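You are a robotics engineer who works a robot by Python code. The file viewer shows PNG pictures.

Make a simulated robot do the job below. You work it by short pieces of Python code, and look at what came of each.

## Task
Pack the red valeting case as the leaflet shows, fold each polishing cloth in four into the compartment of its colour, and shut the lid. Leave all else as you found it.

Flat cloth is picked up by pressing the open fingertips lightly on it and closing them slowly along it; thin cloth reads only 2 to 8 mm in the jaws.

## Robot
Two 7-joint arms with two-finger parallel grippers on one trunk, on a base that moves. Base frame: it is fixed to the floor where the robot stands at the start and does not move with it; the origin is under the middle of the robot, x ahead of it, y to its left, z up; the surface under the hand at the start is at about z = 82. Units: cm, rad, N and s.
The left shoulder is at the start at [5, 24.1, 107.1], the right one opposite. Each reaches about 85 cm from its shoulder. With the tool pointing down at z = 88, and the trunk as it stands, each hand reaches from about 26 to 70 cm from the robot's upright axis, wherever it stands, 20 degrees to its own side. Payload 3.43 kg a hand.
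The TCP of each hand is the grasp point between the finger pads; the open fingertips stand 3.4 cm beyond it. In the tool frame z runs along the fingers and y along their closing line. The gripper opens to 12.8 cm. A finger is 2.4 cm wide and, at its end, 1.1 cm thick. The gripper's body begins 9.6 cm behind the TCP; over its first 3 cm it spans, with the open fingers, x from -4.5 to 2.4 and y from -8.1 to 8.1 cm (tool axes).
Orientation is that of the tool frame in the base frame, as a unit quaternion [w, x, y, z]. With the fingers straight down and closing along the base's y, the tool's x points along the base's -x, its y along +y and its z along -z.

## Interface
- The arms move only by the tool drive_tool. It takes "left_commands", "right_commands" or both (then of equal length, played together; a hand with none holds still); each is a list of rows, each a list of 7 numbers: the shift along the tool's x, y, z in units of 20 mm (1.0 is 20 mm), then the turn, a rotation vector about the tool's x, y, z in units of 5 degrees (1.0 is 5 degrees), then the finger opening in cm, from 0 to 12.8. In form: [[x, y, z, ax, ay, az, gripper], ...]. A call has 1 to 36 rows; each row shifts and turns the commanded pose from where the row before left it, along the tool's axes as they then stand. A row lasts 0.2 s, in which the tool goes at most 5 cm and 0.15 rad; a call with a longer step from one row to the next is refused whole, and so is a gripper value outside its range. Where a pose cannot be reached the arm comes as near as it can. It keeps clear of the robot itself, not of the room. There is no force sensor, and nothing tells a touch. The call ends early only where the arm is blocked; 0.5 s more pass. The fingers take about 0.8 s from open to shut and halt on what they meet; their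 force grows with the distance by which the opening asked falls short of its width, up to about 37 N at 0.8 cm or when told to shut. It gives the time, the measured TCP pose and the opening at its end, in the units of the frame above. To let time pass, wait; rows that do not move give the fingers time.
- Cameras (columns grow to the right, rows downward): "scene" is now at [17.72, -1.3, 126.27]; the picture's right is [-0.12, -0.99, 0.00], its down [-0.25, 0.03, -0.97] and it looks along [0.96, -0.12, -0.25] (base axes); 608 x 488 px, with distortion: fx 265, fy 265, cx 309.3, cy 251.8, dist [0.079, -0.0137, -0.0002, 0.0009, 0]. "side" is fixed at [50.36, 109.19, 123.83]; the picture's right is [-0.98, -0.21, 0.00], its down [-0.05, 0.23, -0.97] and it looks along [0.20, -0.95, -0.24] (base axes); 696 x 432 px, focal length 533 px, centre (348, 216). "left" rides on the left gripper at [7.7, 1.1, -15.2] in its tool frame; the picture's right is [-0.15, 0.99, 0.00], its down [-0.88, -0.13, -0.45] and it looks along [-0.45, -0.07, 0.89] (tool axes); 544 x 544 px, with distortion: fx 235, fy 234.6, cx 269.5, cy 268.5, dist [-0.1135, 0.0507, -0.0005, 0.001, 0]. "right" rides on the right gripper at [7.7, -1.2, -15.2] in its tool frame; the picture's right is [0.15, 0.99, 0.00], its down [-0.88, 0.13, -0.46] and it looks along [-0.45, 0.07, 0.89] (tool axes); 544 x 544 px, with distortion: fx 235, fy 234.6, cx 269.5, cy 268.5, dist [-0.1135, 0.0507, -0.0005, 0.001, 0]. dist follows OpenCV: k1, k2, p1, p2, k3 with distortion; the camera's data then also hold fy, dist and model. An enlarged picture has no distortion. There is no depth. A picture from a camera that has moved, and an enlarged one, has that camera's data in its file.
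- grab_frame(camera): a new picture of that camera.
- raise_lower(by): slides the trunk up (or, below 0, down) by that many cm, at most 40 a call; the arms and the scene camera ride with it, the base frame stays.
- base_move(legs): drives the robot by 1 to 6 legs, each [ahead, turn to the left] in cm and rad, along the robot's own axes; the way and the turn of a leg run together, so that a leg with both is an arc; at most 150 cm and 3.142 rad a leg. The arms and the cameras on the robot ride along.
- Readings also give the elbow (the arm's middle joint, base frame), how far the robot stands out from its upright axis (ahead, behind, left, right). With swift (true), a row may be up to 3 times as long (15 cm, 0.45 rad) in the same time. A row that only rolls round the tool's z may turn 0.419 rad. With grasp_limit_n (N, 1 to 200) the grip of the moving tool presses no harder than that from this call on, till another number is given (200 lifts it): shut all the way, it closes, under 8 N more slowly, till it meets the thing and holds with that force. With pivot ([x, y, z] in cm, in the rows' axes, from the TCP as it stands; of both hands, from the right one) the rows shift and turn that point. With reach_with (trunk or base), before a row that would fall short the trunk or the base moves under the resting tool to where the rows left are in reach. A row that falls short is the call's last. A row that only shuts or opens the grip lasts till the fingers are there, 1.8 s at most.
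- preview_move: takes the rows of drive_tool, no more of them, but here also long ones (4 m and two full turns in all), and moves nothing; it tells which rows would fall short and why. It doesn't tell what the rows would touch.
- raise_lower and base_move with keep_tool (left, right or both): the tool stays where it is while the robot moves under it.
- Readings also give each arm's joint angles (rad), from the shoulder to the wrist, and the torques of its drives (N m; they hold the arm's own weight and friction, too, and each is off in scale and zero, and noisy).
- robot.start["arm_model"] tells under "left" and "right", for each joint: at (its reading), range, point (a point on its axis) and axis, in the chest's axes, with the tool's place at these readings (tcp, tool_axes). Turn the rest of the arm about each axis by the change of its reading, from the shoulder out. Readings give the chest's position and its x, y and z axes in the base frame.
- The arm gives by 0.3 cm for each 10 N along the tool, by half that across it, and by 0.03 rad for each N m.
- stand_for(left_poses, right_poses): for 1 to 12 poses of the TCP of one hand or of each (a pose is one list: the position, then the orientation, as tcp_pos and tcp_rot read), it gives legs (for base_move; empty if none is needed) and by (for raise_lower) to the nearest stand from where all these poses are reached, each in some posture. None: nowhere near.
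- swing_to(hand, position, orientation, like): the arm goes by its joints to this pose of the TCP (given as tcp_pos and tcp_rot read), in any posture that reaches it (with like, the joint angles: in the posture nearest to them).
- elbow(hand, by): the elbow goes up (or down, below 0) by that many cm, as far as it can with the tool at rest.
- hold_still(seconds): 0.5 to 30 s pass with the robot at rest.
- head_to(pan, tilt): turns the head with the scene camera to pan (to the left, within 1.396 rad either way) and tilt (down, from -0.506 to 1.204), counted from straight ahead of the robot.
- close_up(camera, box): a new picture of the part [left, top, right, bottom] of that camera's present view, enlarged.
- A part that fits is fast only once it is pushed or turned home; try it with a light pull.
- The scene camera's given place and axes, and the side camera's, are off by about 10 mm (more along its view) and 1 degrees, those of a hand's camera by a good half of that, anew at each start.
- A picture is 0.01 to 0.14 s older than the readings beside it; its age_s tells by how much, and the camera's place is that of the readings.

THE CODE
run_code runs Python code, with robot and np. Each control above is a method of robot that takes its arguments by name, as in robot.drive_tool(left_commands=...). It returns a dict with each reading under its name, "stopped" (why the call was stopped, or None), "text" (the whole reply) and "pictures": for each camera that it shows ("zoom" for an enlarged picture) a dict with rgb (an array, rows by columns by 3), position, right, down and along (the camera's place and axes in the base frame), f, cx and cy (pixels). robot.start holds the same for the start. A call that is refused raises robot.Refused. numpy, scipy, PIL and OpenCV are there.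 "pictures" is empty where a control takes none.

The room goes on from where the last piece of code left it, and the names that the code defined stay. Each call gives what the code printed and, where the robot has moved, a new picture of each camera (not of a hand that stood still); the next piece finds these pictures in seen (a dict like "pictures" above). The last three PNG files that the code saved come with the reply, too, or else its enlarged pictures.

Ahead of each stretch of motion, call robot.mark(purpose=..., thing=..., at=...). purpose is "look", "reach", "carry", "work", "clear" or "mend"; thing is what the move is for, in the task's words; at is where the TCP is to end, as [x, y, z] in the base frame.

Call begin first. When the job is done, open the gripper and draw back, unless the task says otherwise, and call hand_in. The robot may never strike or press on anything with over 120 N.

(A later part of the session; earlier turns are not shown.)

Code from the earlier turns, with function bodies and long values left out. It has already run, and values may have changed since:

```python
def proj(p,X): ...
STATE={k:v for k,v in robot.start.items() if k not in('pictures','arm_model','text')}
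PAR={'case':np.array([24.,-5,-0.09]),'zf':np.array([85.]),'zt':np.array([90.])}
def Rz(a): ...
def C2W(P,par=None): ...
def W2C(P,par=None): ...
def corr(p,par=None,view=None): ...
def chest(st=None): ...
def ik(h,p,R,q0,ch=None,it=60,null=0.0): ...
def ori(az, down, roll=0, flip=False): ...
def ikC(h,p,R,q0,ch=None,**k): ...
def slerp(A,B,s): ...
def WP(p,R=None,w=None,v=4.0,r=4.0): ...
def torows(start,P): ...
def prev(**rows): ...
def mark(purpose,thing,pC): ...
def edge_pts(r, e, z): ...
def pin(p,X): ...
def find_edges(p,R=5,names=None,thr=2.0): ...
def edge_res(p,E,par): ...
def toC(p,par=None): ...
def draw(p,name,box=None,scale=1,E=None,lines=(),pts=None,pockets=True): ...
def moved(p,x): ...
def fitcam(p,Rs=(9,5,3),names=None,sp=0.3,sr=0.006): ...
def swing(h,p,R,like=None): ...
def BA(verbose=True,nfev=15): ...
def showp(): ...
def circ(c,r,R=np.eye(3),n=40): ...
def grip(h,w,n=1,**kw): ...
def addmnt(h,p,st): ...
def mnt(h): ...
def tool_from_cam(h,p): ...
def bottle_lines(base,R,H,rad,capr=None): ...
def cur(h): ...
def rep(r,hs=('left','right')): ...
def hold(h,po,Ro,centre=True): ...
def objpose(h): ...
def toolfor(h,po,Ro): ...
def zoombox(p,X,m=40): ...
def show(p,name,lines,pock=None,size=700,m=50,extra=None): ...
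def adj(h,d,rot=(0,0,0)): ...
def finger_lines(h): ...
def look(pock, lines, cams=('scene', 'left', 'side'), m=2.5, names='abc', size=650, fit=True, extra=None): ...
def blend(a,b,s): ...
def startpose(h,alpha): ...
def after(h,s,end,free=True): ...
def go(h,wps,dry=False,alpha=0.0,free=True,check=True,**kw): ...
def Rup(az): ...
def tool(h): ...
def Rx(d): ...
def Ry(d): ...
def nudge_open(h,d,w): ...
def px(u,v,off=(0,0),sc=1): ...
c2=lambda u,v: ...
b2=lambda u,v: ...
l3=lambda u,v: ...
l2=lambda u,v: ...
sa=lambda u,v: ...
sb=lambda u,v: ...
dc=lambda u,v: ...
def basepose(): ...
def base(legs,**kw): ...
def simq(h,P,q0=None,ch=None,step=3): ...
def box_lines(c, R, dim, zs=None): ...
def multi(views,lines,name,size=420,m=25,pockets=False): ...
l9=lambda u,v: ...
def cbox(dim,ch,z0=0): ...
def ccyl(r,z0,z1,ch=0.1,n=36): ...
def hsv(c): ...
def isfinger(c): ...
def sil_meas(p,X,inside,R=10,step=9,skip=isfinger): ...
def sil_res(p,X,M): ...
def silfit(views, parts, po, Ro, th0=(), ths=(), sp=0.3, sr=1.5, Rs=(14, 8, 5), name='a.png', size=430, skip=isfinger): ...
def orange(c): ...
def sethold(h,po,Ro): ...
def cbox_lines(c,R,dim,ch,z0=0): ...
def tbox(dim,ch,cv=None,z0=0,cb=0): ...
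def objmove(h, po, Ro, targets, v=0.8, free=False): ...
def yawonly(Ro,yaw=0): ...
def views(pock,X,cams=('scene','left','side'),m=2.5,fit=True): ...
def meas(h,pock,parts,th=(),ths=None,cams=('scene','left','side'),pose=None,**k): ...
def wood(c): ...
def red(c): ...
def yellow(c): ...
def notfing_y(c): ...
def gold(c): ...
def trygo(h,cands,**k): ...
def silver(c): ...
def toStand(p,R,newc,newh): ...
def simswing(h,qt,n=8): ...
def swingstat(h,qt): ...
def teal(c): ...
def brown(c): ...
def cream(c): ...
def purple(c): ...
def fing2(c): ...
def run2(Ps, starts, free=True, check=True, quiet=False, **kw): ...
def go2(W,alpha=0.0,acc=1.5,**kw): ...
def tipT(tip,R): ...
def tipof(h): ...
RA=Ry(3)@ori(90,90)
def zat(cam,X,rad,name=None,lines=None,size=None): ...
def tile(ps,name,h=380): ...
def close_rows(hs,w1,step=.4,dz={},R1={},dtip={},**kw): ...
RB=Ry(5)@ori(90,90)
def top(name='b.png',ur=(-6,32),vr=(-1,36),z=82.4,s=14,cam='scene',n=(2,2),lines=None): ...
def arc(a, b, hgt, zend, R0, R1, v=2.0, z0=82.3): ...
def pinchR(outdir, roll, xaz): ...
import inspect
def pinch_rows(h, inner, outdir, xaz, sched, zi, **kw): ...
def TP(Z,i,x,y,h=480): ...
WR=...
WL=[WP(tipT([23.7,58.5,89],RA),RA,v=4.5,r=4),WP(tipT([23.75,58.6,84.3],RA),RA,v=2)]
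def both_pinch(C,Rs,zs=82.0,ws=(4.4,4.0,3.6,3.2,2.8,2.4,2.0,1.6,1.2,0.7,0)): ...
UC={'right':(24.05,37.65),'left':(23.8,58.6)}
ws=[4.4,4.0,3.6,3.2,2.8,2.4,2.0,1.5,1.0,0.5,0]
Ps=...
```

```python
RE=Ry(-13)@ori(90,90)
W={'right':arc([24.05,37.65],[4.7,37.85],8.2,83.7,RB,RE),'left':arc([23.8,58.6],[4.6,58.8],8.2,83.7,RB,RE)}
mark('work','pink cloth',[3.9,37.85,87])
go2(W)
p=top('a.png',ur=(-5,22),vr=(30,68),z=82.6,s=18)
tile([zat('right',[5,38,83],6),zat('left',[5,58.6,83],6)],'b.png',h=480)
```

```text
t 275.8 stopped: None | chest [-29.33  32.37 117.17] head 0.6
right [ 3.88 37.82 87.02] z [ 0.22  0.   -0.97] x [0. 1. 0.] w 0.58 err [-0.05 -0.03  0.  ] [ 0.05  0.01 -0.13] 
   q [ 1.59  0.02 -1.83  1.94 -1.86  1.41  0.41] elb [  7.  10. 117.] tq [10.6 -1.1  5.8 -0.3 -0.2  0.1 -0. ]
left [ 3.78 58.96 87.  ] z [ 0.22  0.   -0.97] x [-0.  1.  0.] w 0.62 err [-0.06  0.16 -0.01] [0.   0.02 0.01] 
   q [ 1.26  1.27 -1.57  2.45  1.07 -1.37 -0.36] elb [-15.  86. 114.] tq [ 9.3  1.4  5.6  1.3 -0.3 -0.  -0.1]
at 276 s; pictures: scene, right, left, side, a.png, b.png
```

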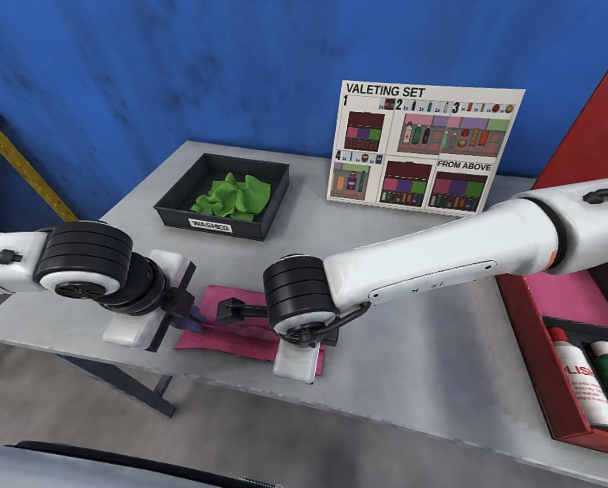

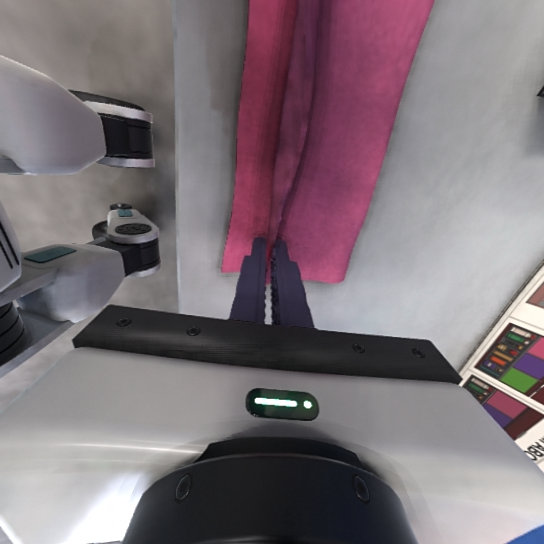

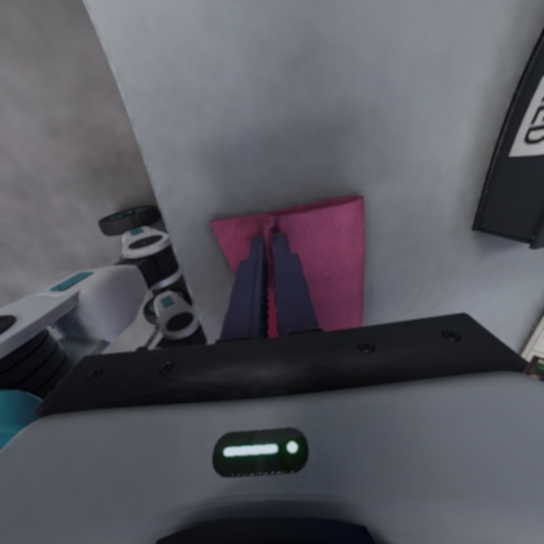

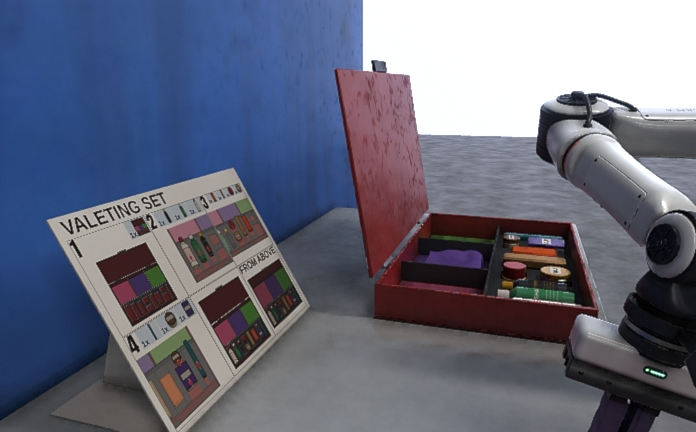

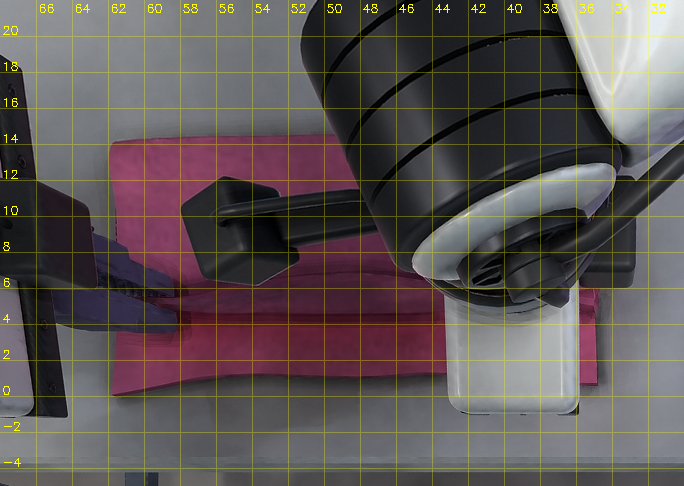

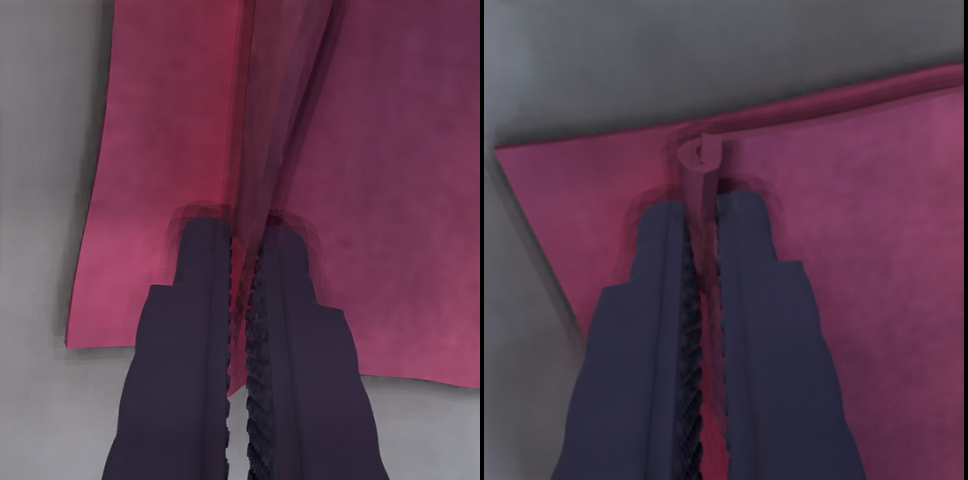

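```python
RF=Ry(-4)@ori(90,90)
mark('clear','pink cloth',[1.9,37.85,87.3])
go2({'right':[WP(tipT([2.1,37.85,83.9],RF),RF,w=5.6,v=0.9)],'left':[WP(tipT([2.0,58.8,83.9],RF),RF,w=5.6,v=0.9)]})
p=top('a.png',ur=(-5,20),vr=(31,56),z=82.8,s=24,cam='right')
p=top('b.png',ur=(-5,20),vr=(48,66),z=82.8,s=24,cam='left')
```

```text
t 277.3 stopped: None | chest [-29.34  32.37 117.14] head 0.6
right [ 1.91 37.86 87.38] z [ 0.07  0.   -1.  ] x [-0.  1.  0.] w 5.6 err [0.04 0.01 0.08] [ 0.09 -0.05  0.07] 
   q [ 1.56  0.05 -1.77  1.91 -1.71  1.41  0.31] elb [  7.   9. 117.] tq [10.5 -0.8  5.9 -0.1 -0.2 -0.1 -0.1]
left [ 1.61 58.84 87.28] z [ 0.07  0.   -1.  ] x [-0.  1.  0.] w 5.62 err [-0.15  0.04 -0.01] [0.07 0.01 0.01] 
   q [ 1.33  1.24 -1.59  2.41  1.27 -1.44 -0.39] elb [-13.  85. 114.] tq [10.1  0.6  5.4  0.8 -0.1 -0.1 -0. ]
at 277 s; pictures: scene, right, left, side, a.png, b.png
```

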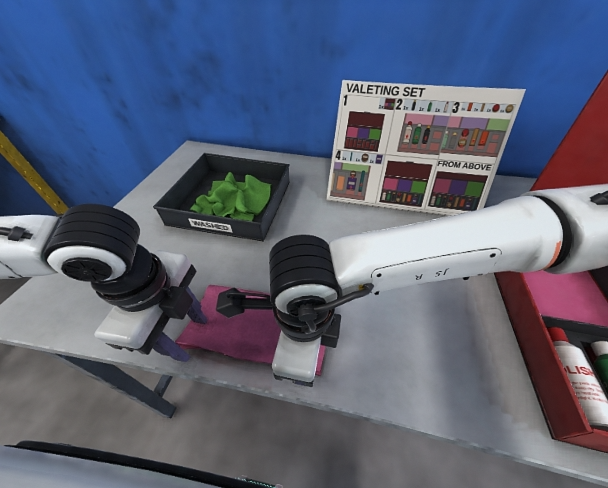

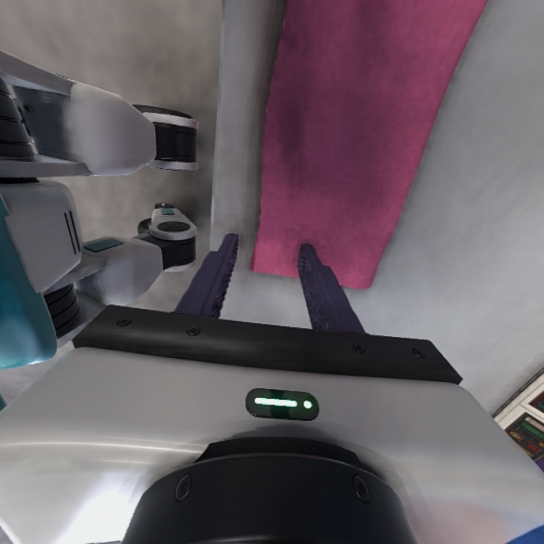

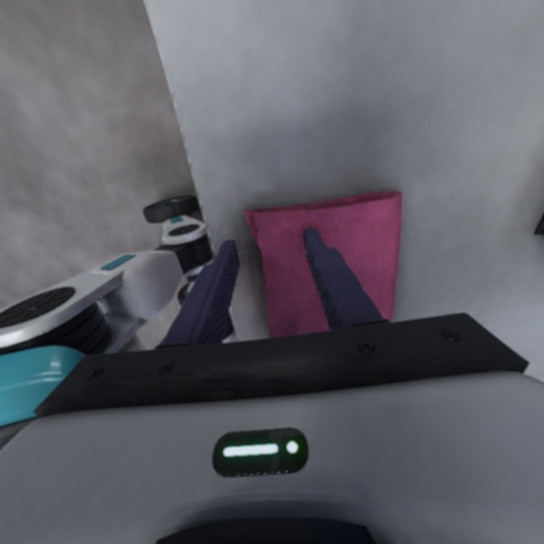

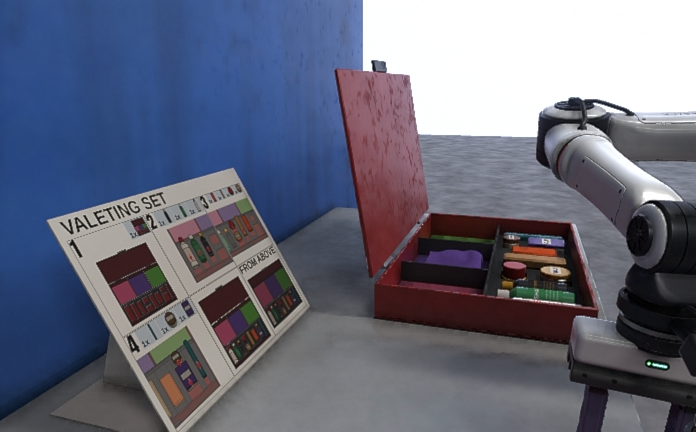

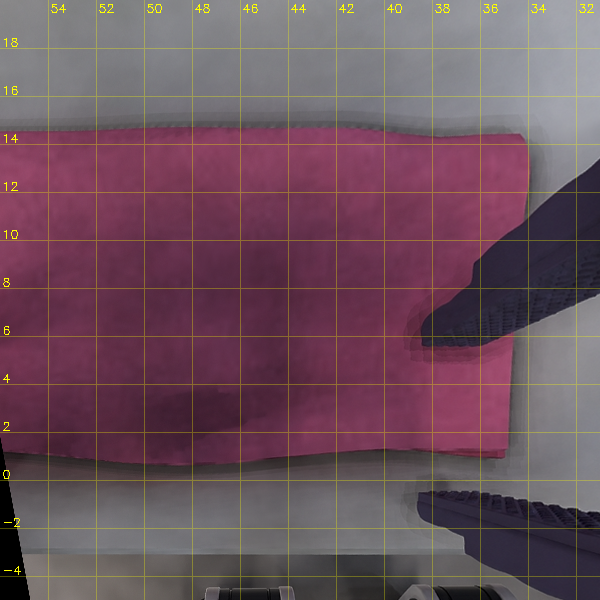

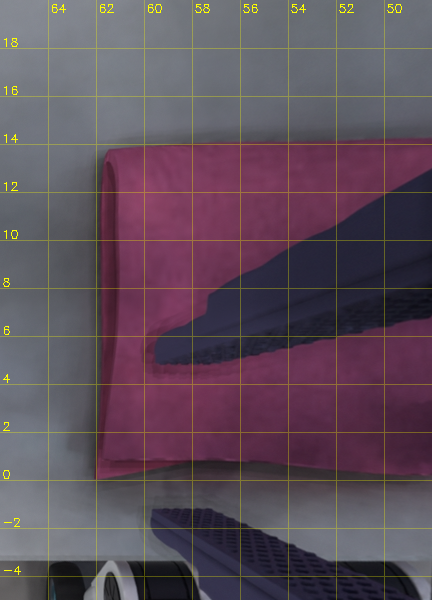

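```python
G1=top('a.png',ur=(27,59),vr=(52,84),z=83.3,s=24)
draw(G1,'b.png',lines=[],pockets=False,scale=1.0)
print(G1['rgb'].shape, basepose())
print(robot.start['arm_model']['right'])
```

```text
(811, 1151, 3) (np.float64(-29.343046601630988), np.float64(32.36890058718739), np.float64(0.5752729198096477))
{'at': [1.70013, 0.81001, -1.21143, 1.71409, -1.40447, 2.00294, -2.18323], 'range': [[-1.15192, 2.96706], [-0.40143, 2.56563], [-2.56563, 2.56563], [0.03491, 2.51327], [-2.86234, 2.86234], [-2.00713, 2.00713], [-3.00197, 3.00197]], 'point': [[5.0, -17.67, 0.0], [5.0, -24.11, 0.0], [11.36, -30.85, 0.83], [27.45, -45.28, 3.63], [34.0, -39.4, 7.95], [44.67, -24.26, 16.5], [44.67, -24.26, 11.0]], 'axis': [[0.0, -1.0, 0.0], [0.1289, 0.0, -0.9917], [0.6837, -0.7243, 0.0889], [-0.3733, -0.2425, 0.8955], [0.523, 0.7423, 0.419], [-0.8175, 0.5759, 0.0001], [0.0, 0.0003, -1.0]], 'slides': [False, False, False, False, False, False, False], 'tcp': [44.67, -24.25, -7.1], 'tool_axes': [[-1.0, 0.0012, 0.0], [0.0012, 1.0, 0.0003], [0.0, 0.0003, -1.0]]}
at 277 s; pictures: a.png, b.png
```

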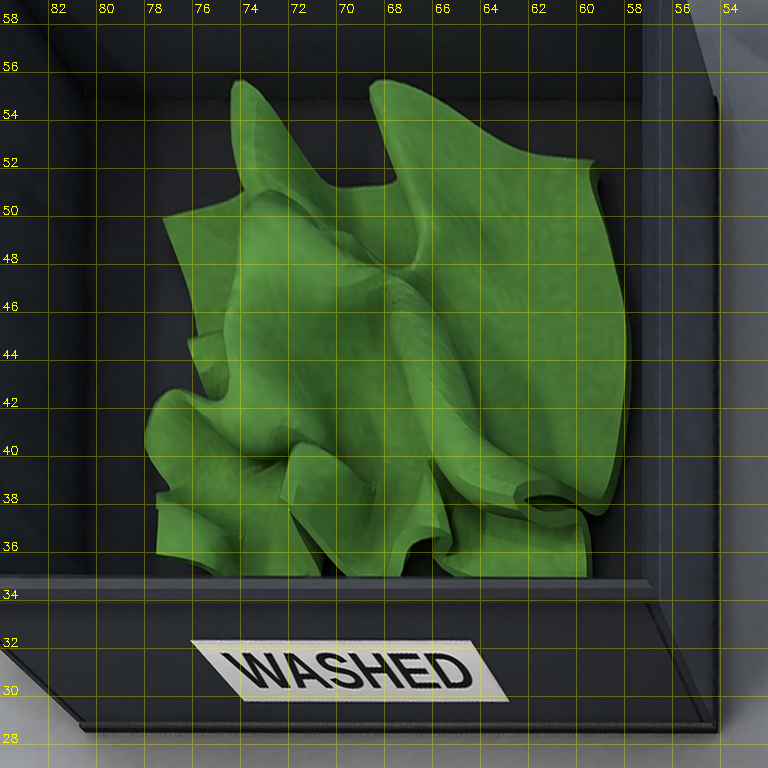

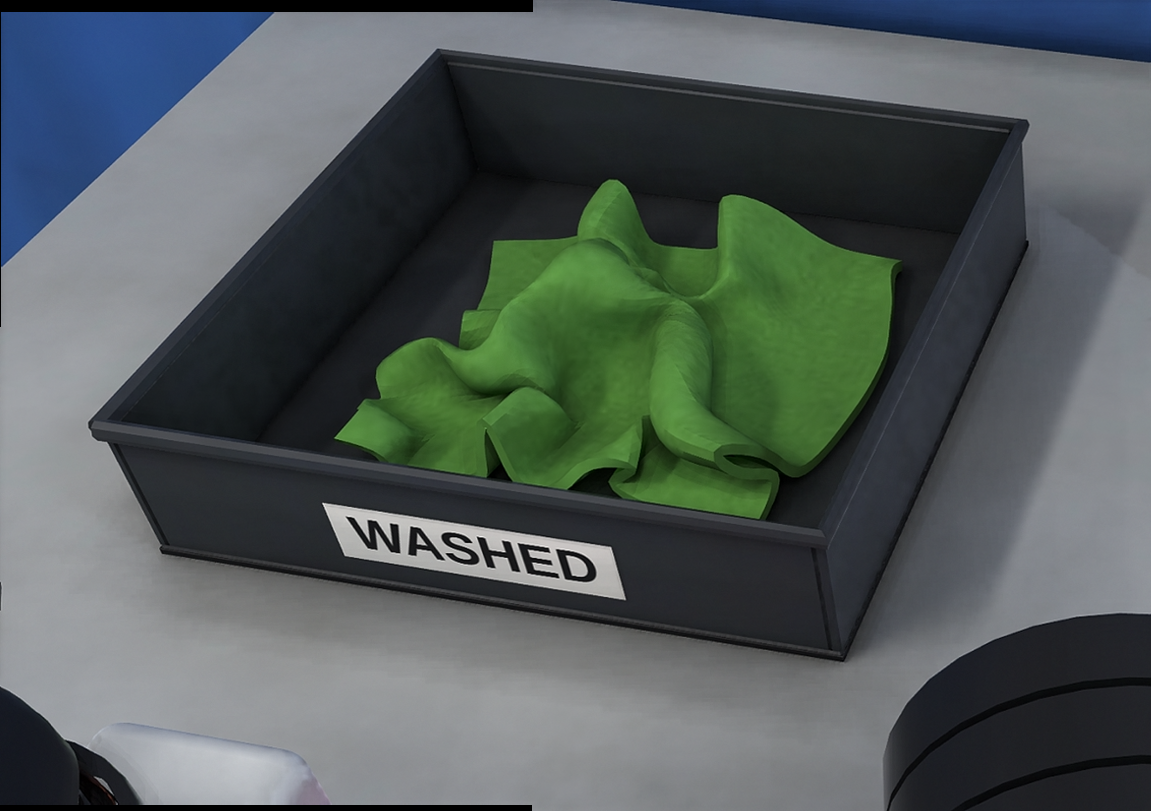

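```python
fs=robot.grab_frame(camera='scene')['pictures']['scene'];fs['cam']='scene';q=toC(corr(fs))
sd=robot.grab_frame(camera='side')['pictures']['side'];S=W2C(sd['position']);print(S,q['position'],proj(q,[S,S-[0,0,15],S-[0,0,40]]))
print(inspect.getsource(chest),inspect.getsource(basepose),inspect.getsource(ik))
```

```text
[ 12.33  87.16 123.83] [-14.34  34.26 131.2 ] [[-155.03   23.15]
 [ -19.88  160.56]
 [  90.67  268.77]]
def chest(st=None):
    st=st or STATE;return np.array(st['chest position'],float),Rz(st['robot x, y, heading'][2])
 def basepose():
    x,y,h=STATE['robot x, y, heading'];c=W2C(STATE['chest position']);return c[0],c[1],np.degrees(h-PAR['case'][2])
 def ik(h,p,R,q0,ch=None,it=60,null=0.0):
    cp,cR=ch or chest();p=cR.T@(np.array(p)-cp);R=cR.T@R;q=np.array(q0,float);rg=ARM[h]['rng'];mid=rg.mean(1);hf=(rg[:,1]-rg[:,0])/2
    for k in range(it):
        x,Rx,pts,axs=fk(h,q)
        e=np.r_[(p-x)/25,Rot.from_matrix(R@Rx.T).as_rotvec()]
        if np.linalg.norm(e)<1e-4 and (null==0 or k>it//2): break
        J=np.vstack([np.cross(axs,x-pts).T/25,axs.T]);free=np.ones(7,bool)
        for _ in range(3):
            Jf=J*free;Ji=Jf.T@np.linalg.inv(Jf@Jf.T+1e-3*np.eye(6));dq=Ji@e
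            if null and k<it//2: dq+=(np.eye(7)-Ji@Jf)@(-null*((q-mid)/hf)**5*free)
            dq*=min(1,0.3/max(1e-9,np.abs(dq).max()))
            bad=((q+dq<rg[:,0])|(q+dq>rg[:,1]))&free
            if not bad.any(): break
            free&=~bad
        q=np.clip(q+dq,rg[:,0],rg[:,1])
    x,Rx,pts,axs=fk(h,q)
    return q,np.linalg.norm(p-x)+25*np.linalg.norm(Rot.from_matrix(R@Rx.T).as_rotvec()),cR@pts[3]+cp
at 277 s; pictures: none, as the robot has not moved
```

```python
def chC(u,v,hd,z=117.2): return (np.array(C2W([u,v,z])),Rz(np.radians(hd)+PAR['case'][2]))
def tst(ch,h,seq,q0):
    q=np.array(q0,float);pv=None
    for nm,tp,R in seq:
        p=tipT(tp,R)
        if pv is not None:
            for s in np.linspace(0,1,8)[1:-1]: q,e,el=ikC(h,pv[0]*(1-s)+p*s,slerp(pv[1],R,s),q,ch,it=30,null=0.03)
        q,e,el=ikC(h,p,R,q,ch,null=0.03);pv=(p,R);print('%-10s'%nm,q.round(2),'e',round(e,2),'elb',W2C(el).round(0))
ch=chC(-24.8,53,10)
tst(ch,'right',[('hover',[7,37,92],pinchR([0,-1],9,0)),('pinch',[7,38.7,82.5],pinchR([0,-1],16,0)),('end',[7,57,84.5],pinchR([0,1],13,0)),('rel',[7,59.7,84.8],pinchR([0,1],4,0)),('spine',[7,52.3,83.5],pinchR([0,-1],29,0)),('up',[12,44,100],pinchR([-.5,-.87],25,-30)),('mid',[20,20,104],pinchR([-1,0],30,-90)),('comp',[33.9,-9.7,96.8],pinchR([-1,0],35,-90)),('comp2',[22,-9.7,85.2],pinchR([-1,0],10,-90)),('back',[24,30,98],pinchR([-1,0],10,-90)),('green',[36,61,83],pinchR([-1,0],8,-90)),('lift',[30,45,112],pinchR([-1,0],20,-90)),('drape',[18,33,93],pinchR([-1,0],10,-90)),('fold',[30,33,84],pinchR([1,0],13,-90))],[1.5,1.3,-1.6,2.3,-1.5,1.4,1.2])
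tst(ch,'left',[('now',[6,78,93],RF),('green',[36,75.5,83],pinchR([-1,0],8,90)),('lift',[30,68,112],pinchR([-1,0],20,90)),('drape',[18,56,93],pinchR([-1,0],10,90)),('fold',[30,56,84],pinchR([1,0],13,90))],STATE['left_joint angles'])
```

```text
hover      [ 1.59  1.27 -1.53  2.51 -1.49  1.45  1.41] e 0.0 elb [  0.   3. 118.]
pinch      [ 1.22  1.3  -1.6   2.45 -1.84  1.14  1.33] e 0.0 elb [ -1.   3. 114.]
end        [ 1.55  0.09 -1.76  1.82 -1.56  1.6   1.91] e 0.0 elb [ 15.  35. 116.]
rel        [ 1.63  0.13 -1.8   1.88 -1.56  1.41  1.92] e 0.0 elb [ 15.  33. 119.]
spine      [ 1.32  0.96 -1.73  2.38 -1.98  0.93  1.65] e 0.0 elb [  7.  10. 112.]
up         [ 1.68  1.19 -1.35  2.48 -1.48  1.34  2.03] e 0.0 elb [  2.   5. 119.]
mid        [ 1.65  1.71 -1.21  2.38 -1.65  1.53  2.4 ] e 0.0 elb [-13.  -1. 118.]
comp       [ 1.44  1.63 -1.39  1.21 -1.42  1.03  1.28] e 0.0 elb [-10.  -0. 118.]
comp2      [ 1.2   1.65 -1.43  1.24 -1.42  1.2   1.31] e 0.0 elb [-11.  -1. 118.]
back       [ 1.49  1.14 -1.23  2.02 -1.63  1.74  2.6 ] e 0.0 elb [  3.   6. 117.]
green      [ 1.42  0.01 -1.56  0.82 -1.81  1.4   2.58] e 0.0 elb [ 14.  37. 113.]
lift       [ 2.06  0.62 -1.58  1.65 -1.48  1.69  2.77] e 0.0 elb [ 10.  18. 130.]
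drape      [ 1.82  1.18 -1.76  2.28 -1.64  1.49  2.84] e 0.0 elb [  2.   5. 120.]
fold       [ 1.54  0.71 -1.76  1.22 -1.38  1.55  2.24] e 0.0 elb [ 12.  16. 116.]
now        [ 1.58  0.96 -1.48  2.31  1.58 -1.62 -0.4 ] e 0.0 elb [ -9. 105. 118.]
green      [ 1.43  0.22 -1.56  0.88  1.41 -1.35 -1.07] e 0.0 elb [  5.  88. 113.]
lift       [ 1.95  0.31 -1.47  1.35  1.61 -1.63 -0.69] e 0.0 elb [  2.  90. 129.]
drape      [ 1.75  0.13 -1.68  1.7   1.56 -1.43 -0.17] e 0.0 elb [  6.  85. 122.]
fold       [ 1.53 -0.38 -2.05  0.32  2.1  -1.53 -1.09] e 3.51 elb [  6.  70. 115.]
at 277 s; pictures: none, as the robot has not moved
```

```python
Rh=pinchR([0,-1],6,-2.4)
WR=[WP(tipT([2.3,37.5,88.5],RF),RF,v=2.5,r=2.5),WP(tipT([4.0,13,91],Rh),Rh,w=5.0,v=4)]
WL=[WP(tipT([2.2,58.5,88.5],RF),RF,v=2.5,r=2.5),WP(tipT([2.8,54,93],ori(90,90)),ori(90,90),w=4.8,v=4)]
mark('reach','pink cloth',[7.2,36.5,85.7])
go2({'right':WR,'left':WL})
u,v,hd=basepose();d=np.array([-25.2-u,56-v]);a=np.degrees(np.arctan2(d[1],d[0]))
legs=[[0,np.radians(a-hd)],[np.linalg.norm(d),0],[0,np.radians(3-a)]];print(legs)
base(legs)
print(basepose(),tipof('right'),tipof('left'))
```

```text
t 281.4 stopped: None | chest [-29.33  32.37 117.18] head 0.6
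right [ 4.1  12.53 94.5 ] z [-0.    0.11 -0.99] x [ 1.   -0.04 -0.01] w 5.08 err [ 0.1  -0.11  0.12] [0.19 0.11 0.11] 
   q [ 1.67  1.08 -1.66  2.32 -1.5   1.44  1.29] elb [ -7. -18. 118.] tq [ 8.6 -2.2  4.9 -1.  -0.  -0.2 -0.1]
left [ 2.66 54.   96.44] z [-0. -0. -1.] x [-0.  1. -0.] w 4.82 err [-0.14  0.    0.04] [-0.26  0.08  0.11] 
   q [ 1.53  1.03 -1.41  2.34  1.64 -1.67 -0.27] elb [ -7.  82. 117.] tq [11.9 -0.6  5.6 -1.  -0.1 -0.  -0. ]
[[0, np.float64(1.3875995124999165)], [np.float64(23.988843397336737), 0], [0, np.float64(-1.3452800414883264)]]
t 290.1 stopped: None | chest [-25.98  56.06 117.26] head 6.6
left [ 3.61 80.75 96.46] z [ 0. -0. -1.] x [-0.1  1.  -0. ] w 4.82  
   q [ 1.53  1.02 -1.41  2.34  1.64 -1.67 -0.27] elb [ -9. 108. 117.] tq [11.5 -0.8  5.9 -1.1  0.  -0.  -0. ]
[43.1, 28.0, 55.7, 56.3]
(np.float64(-25.978868406930353), np.float64(56.05763219262167), np.float64(6.591329768683291)) [ 9.17 40.04 91.05] [ 3.62 80.75 93.06]
at 290 s; pictures: scene, right, left, side
```

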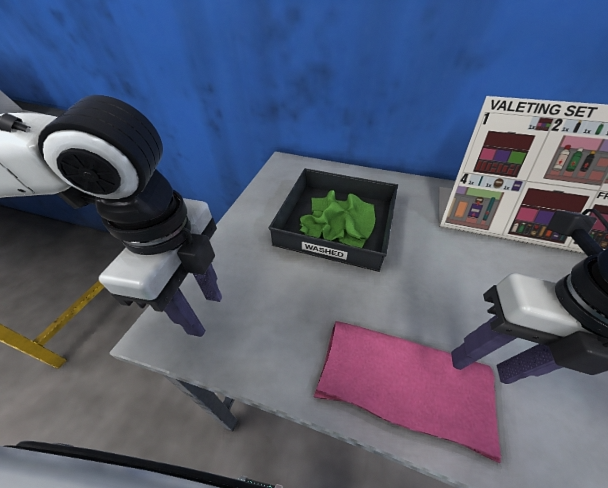

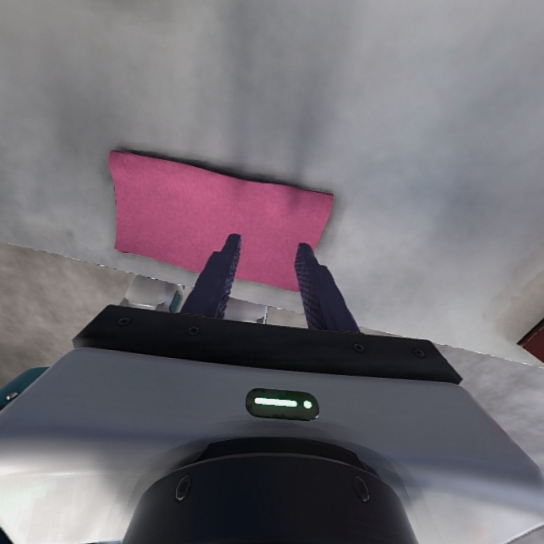

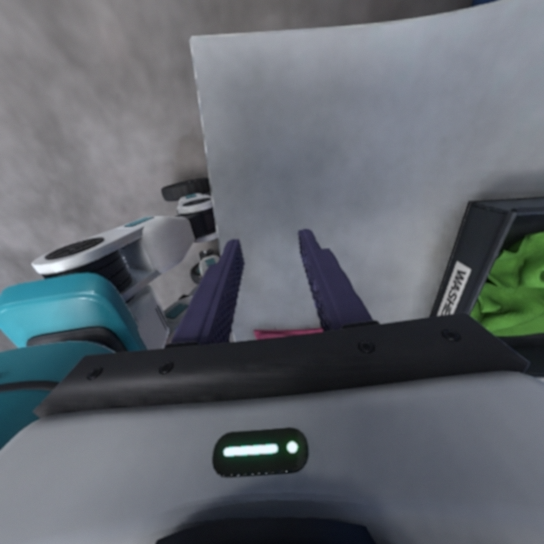

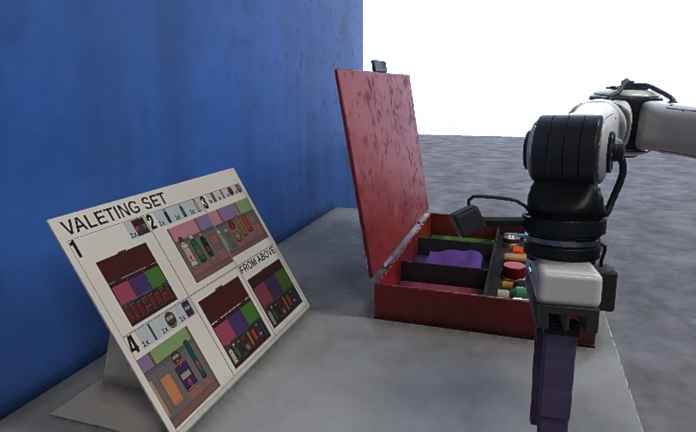

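```python
p=top('a.png',ur=(-4,18),vr=(31,65),z=82.8,s=22)
p=top('b.png',ur=(-4,18),vr=(31,65),z=82.8,s=22,cam='right')
ch=chC(*basepose())
tst(ch,'right',[('hover',[7,37,86],pinchR([0,-1],9,0)),('pinch',[7,38.7,82.5],pinchR([0,-1],16,0)),('end',[7,57,84.5],pinchR([0,1],13,0)),('rel',[7,59.7,84.8],pinchR([0,1],4,0)),('spine',[7,52.3,83.5],pinchR([0,-1],29,0)),('up',[12,44,100],pinchR([-.5,-.87],25,-30)),('mid',[20,20,104],pinchR([-1,0],30,-90)),('comp',[33.9,-9.7,96.8],pinchR([-1,0],35,-90)),('comp2',[22,-9.7,85.2],pinchR([-1,0],10,-90)),('back',[24,30,98],pinchR([-1,0],10,-90)),('green',[36,61,83],pinchR([-1,0],8,-90)),('lift',[30,45,112],pinchR([-1,0],20,-90)),('drape',[15,39,93],pinchR([-1,0],10,-90)),('fold',[24,39,84],pinchR([1,0],13,-90))],STATE['right_joint angles'])
tst(ch,'left',[('now',[6,78,93],RF),('green',[36,75.5,83],pinchR([-1,0],8,90)),('lift',[30,68,112],pinchR([-1,0],20,90)),('drape',[15,60,93],pinchR([-1,0],10,90)),('fold',[24,60,84],pinchR([1,0],13,90))],STATE['left_joint angles'])
```

```text
hover      [ 1.51  1.27 -1.7   2.41 -1.67  1.31  1.25] e 0.0 elb [ -4.   5. 116.]
pinch      [ 1.25  1.31 -1.59  2.37 -1.76  1.14  1.17] e 0.0 elb [ -6.   5. 114.]
end        [ 1.56  0.13 -1.77  1.85 -1.58  1.6   1.83] e 0.0 elb [ 13.  34. 116.]
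rel        [ 1.63  0.17 -1.8   1.9  -1.57  1.41  1.83] e 0.0 elb [ 13.  33. 119.]
spine      [ 1.32  0.99 -1.71  2.32 -1.85  0.91  1.46] e 0.0 elb [  2.  10. 112.]
up         [ 1.66  1.21 -1.35  2.41 -1.45  1.33  1.86] e 0.0 elb [ -2.   6. 119.]
mid        [ 1.64  1.65 -1.24  2.26 -1.67  1.49  2.29] e 0.0 elb [-15.   2. 118.]
comp       [ 1.45  1.44 -1.35  0.95 -1.4   1.08  1.14] e 0.0 elb [ -9.   3. 117.]
comp2      [ 1.26  1.47 -1.41  0.99 -1.45  1.27  1.19] e 0.0 elb [-10.   3. 116.]
back       [ 1.57  1.11 -1.32  1.92 -1.63  1.69  2.48] e 0.0 elb [  0.   8. 118.]
green      [ 1.44 -0.03 -1.59  0.73 -1.76  1.38  2.47] e 0.0 elb [ 12.  39. 113.]
lift       [ 2.05  0.61 -1.59  1.59 -1.49  1.66  2.66] e 0.0 elb [  7.  19. 129.]
drape      [ 1.83  0.99 -1.77  2.27 -1.62  1.46  2.96] e 0.0 elb [  3.  10. 122.]
fold       [ 1.57  0.66 -1.79  1.4  -1.37  1.51  2.4 ] e 0.0 elb [  9.  18. 117.]
now        [ 1.58  0.92 -1.48  2.32  1.58 -1.62 -0.29] e 0.0 elb [ -6. 106. 118.]
green      [ 1.43  0.23 -1.56  0.89  1.41 -1.35 -1.01] e 0.0 elb [  6.  89. 113.]
lift       [ 1.95  0.29 -1.48  1.33  1.6  -1.64 -0.64] e 0.0 elb [  3.  91. 129.]
drape      [ 1.77  0.24 -1.69  1.85  1.56 -1.43 -0.07] e 0.0 elb [  5.  89. 123.]
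fold       [ 1.47 -0.1  -1.66  0.77  1.72 -1.61 -0.82] e 0.0 elb [  7.  79. 114.]
at 290 s; pictures: a.png, b.png
```

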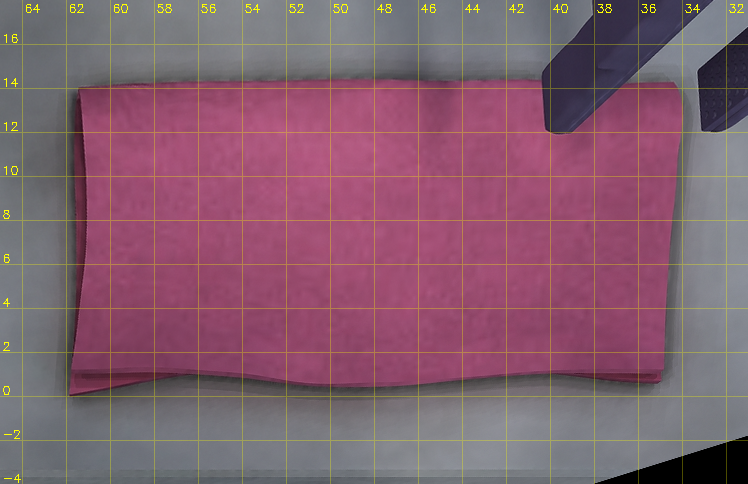

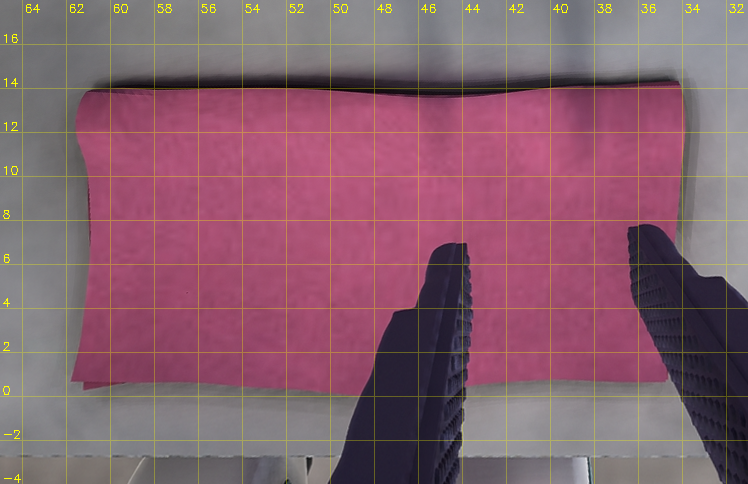

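```python
P0=pinch_rows('right',[7.25,38.85],[0,-1],0,[(5.0,9)],82.82)
p0,R0,_=P0[0]
go('right',[WP(p0+[0,0,3.0],R0,w=5.0,v=2.5,r=1.5),WP(p0,R0,v=1.2)],free=False)
print(tipof('right'))
tile([zat('right',[7,37,82.5],6),zat('scene',[7,37,82.5],6)],'b.png',h=480)
```

```text
t 291.6 stopped: None | chest [-26.05  56.2  117.27] head 6.5
right [ 7.24 35.81 85.89] z [ 0.    0.15 -0.99] x [ 1. -0.  0.] w 5.07 err [-0.01 -0.04  0.18] [-0.15 -0.03 -0.23] 
   q [ 1.45  1.27 -1.77  2.37 -1.78  1.23  1.22] elb [ -4.   5. 115.] tq [ 4.1 -1.2  2.8 -0.4 -0.4 -0.4 -0.1]
[ 7.24 36.34 82.53]
at 292 s; pictures: scene, right, side, b.png
```

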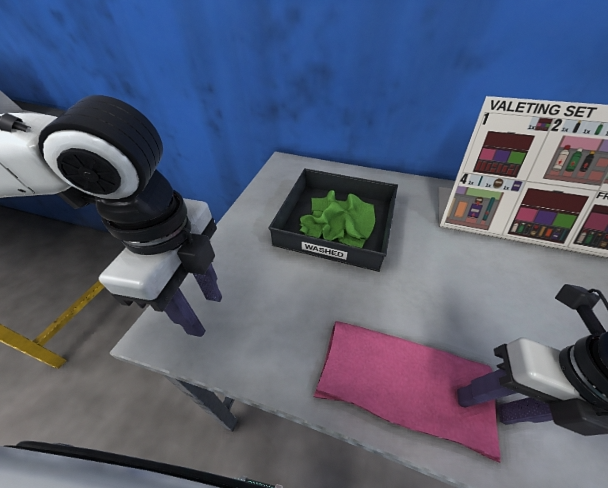

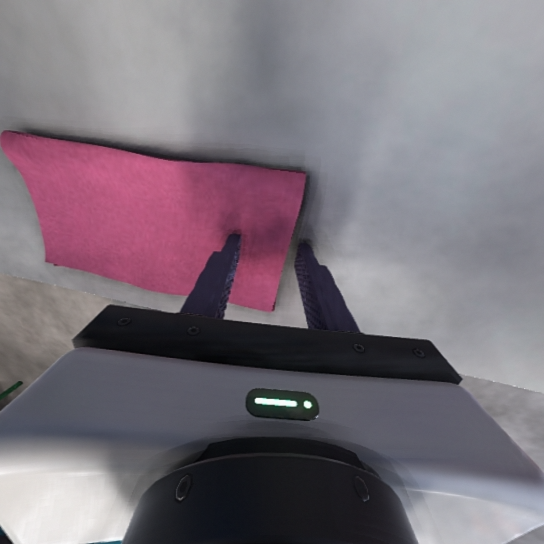

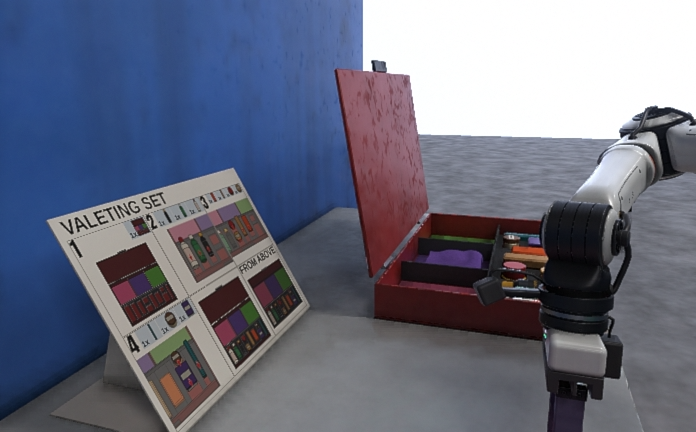

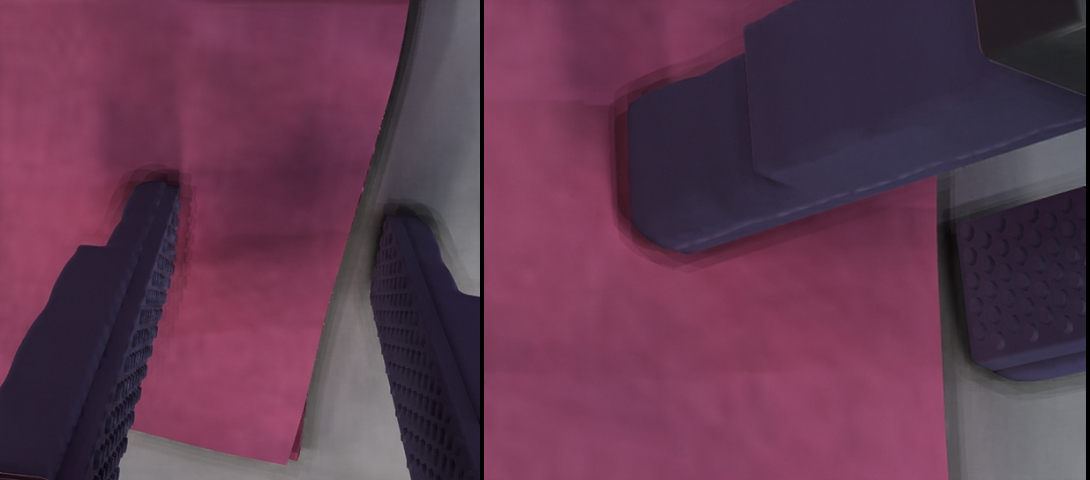

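```python
mark('work','pink cloth',[7.25,57.4,87.8])
SCH2=[(4.7,9.5),(4.3,10.5),(3.9,11.5),(3.5,12.5),(3.1,13.8),(2.7,15),(2.3,16),(1.9,16.5),(1.4,16.5),(0.8,16.5),(0,16.5)]
P=pinch_rows('right',[7.25,38.85],[0,-1],0,SCH2,82.82)
r=run2({'right':P},{'right':startpose('right',0)},free=False)
tile([zat('right',[7,38,83.5],7),zat('scene',[7,38,83.5],8)],'b.png',h=480)
```

```text
t 299.0 stopped: None | chest [-26.01  56.19 117.25] head 6.5
right [ 7.31 37.44 85.76] z [-0.    0.28 -0.96] x [ 1.  0. -0.] w 0.88 err [ 0.06  0.01 -0.02] [0.05 0.01 0.11] 
   q [ 1.41  1.32 -1.76  2.35 -1.73  1.09  1.14] elb [ -6.   5. 115.] tq [ 5.2 -0.4  3.7  0.7 -0.  -0.3 -0.1]
at 299 s; pictures: scene, right, side, b.png
```

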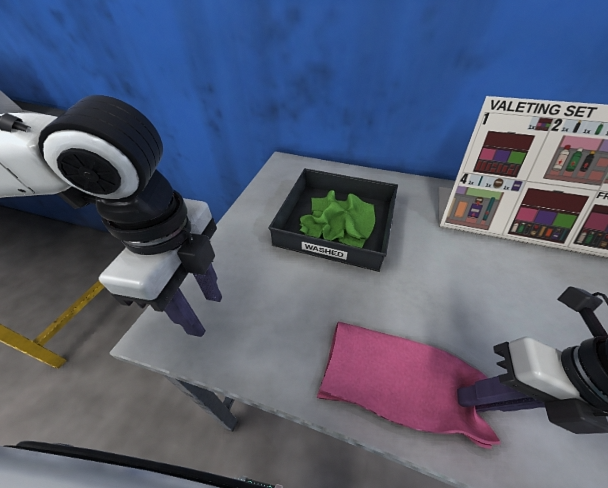

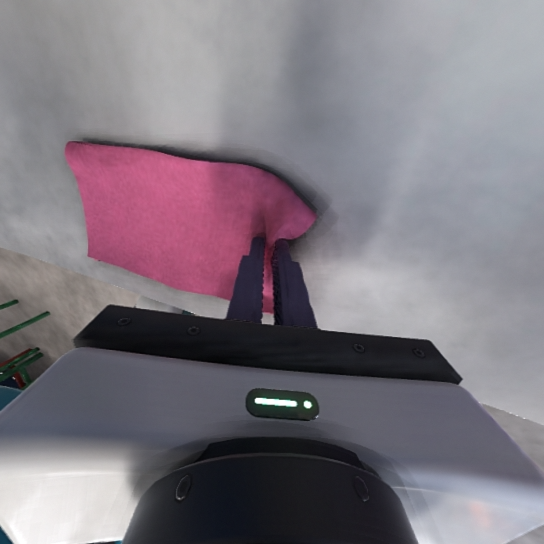

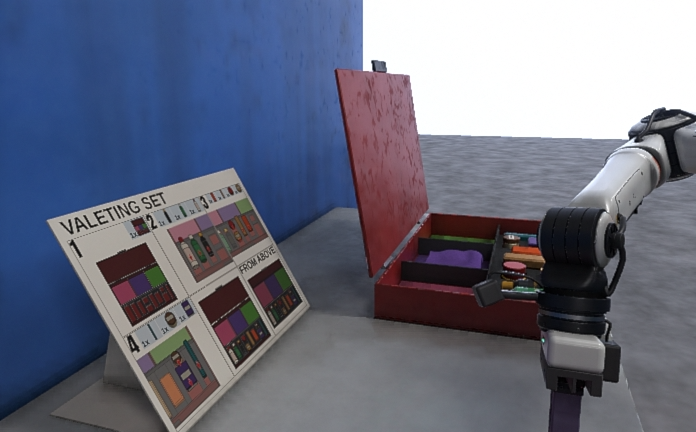

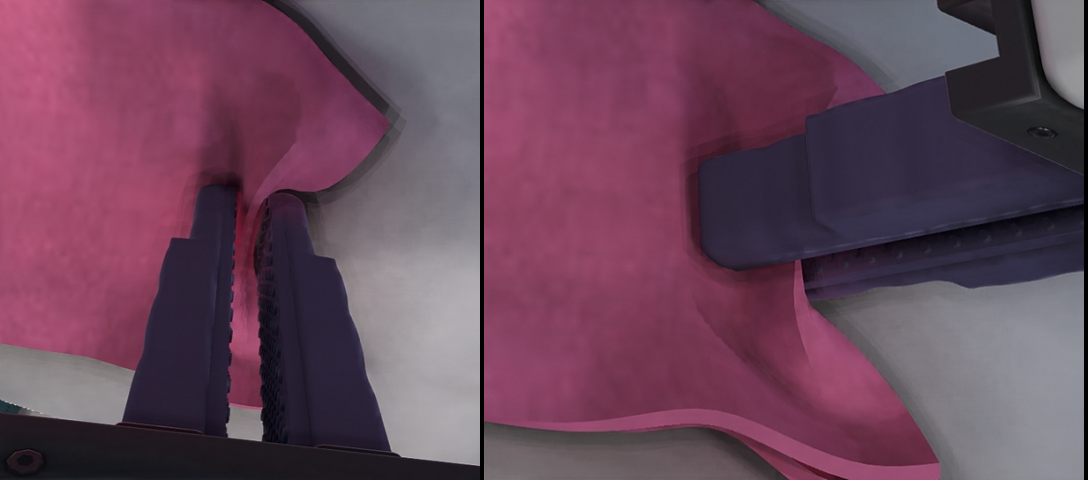

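```python
p=top('a.png',ur=(-4,18),vr=(31,65),z=82.8,s=22)
tile([zat('right',[11,37,83.5],4.5),zat('scene',[3,36,83.5],5),zat('side',[7,37,85],5)],'b.png',h=480)
```

```text
Traceback (most recent call last):
  File "code128", line 2, in <module>
    tile([zat('right',[11,37,83.5],4.5),zat('scene',[3,36,83.5],5),zat('side',[7,37,85],5)],'b.png',h=480)
                                                                   ~~~^^^^^^^^^^^^^^^^^^^^
  File "code89", line 5, in zat
    p=CC(mosaic(cam,bx,1,1))
         ~~~~~~^^^^^^^^^^^^
  File "code10", line 17, in mosaic
    tiles.append(robot.close_up(camera=cam,box=[int(round(x)) for x in bx])['pictures']['zoom'])
                 ~~~~~~~~~~~~~~^^^^^^^^^^^^^^^^^^^^^^^^^^^^^^^^^^^^^^^^^^^^
Refused: 436 is not a number from 0 to 432
at 299 s; pictures: a.png
```

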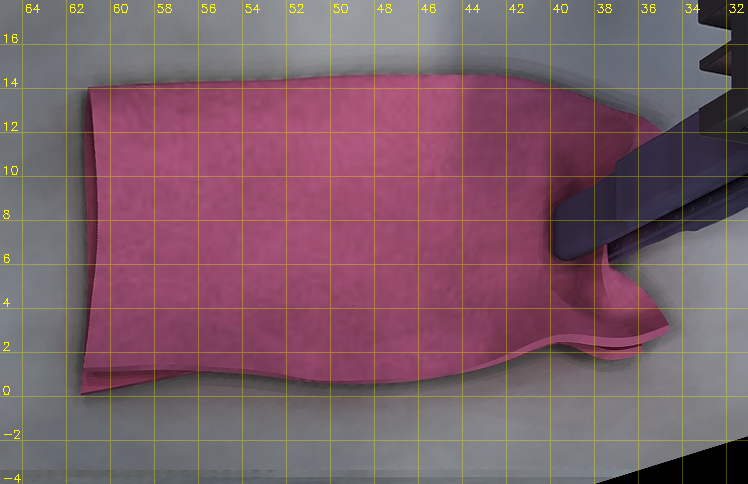

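```python
tile([zat('right',[10,37,83.5],4),zat('scene',[4,37,83.5],4.5)],'b.png',h=600)
```

```text
at 299 s; pictures: b.png
```

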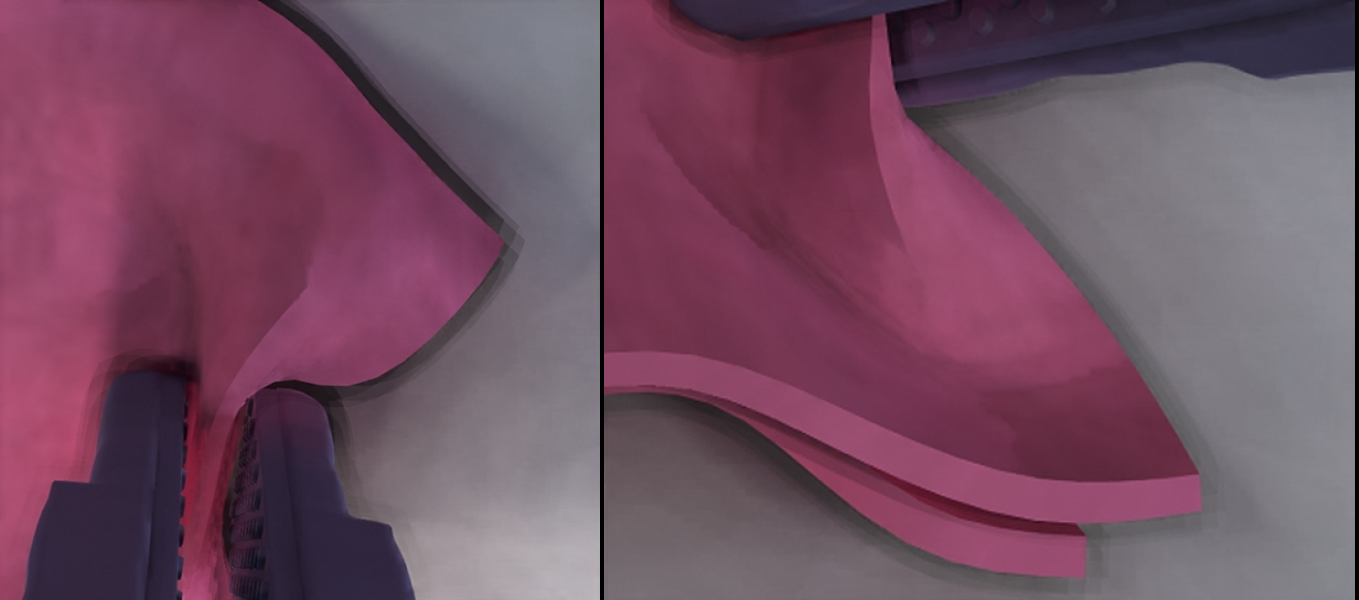

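```python
R0=pinchR([0,-1],16.5,0);R1=pinchR([0,1],13,0)
go('right',arc([7.25,38.4],[7.25,56.2],8.2,84.6,R0,R1,z0=82.6))
p=top('b.png',ur=(-4,18),vr=(43,65),z=83.2,s=26)
tile([zat('right',[7,55,84],9),zat('scene',[7,55,83.5],9)],'a.png',h=520)
```

```text
t 302.2 stopped: None | chest [-26.05  56.17 117.29] head 6.5
right [ 7.32 56.76 87.6 ] z [-0.   -0.22 -0.97] x [ 1. -0. -0.] w 0.53 err [ 0.07 -0.21 -0.32] [ 0.12  0.   -0.05] 
   q [ 1.58  0.16 -1.79  1.87 -1.57  1.58  1.82] elb [ 13.  33. 117.] tq [11.  -0.6  5.6  0.1 -0.1  0.1 -0. ]
at 302 s; pictures: scene, right, side, b.png, a.png
```

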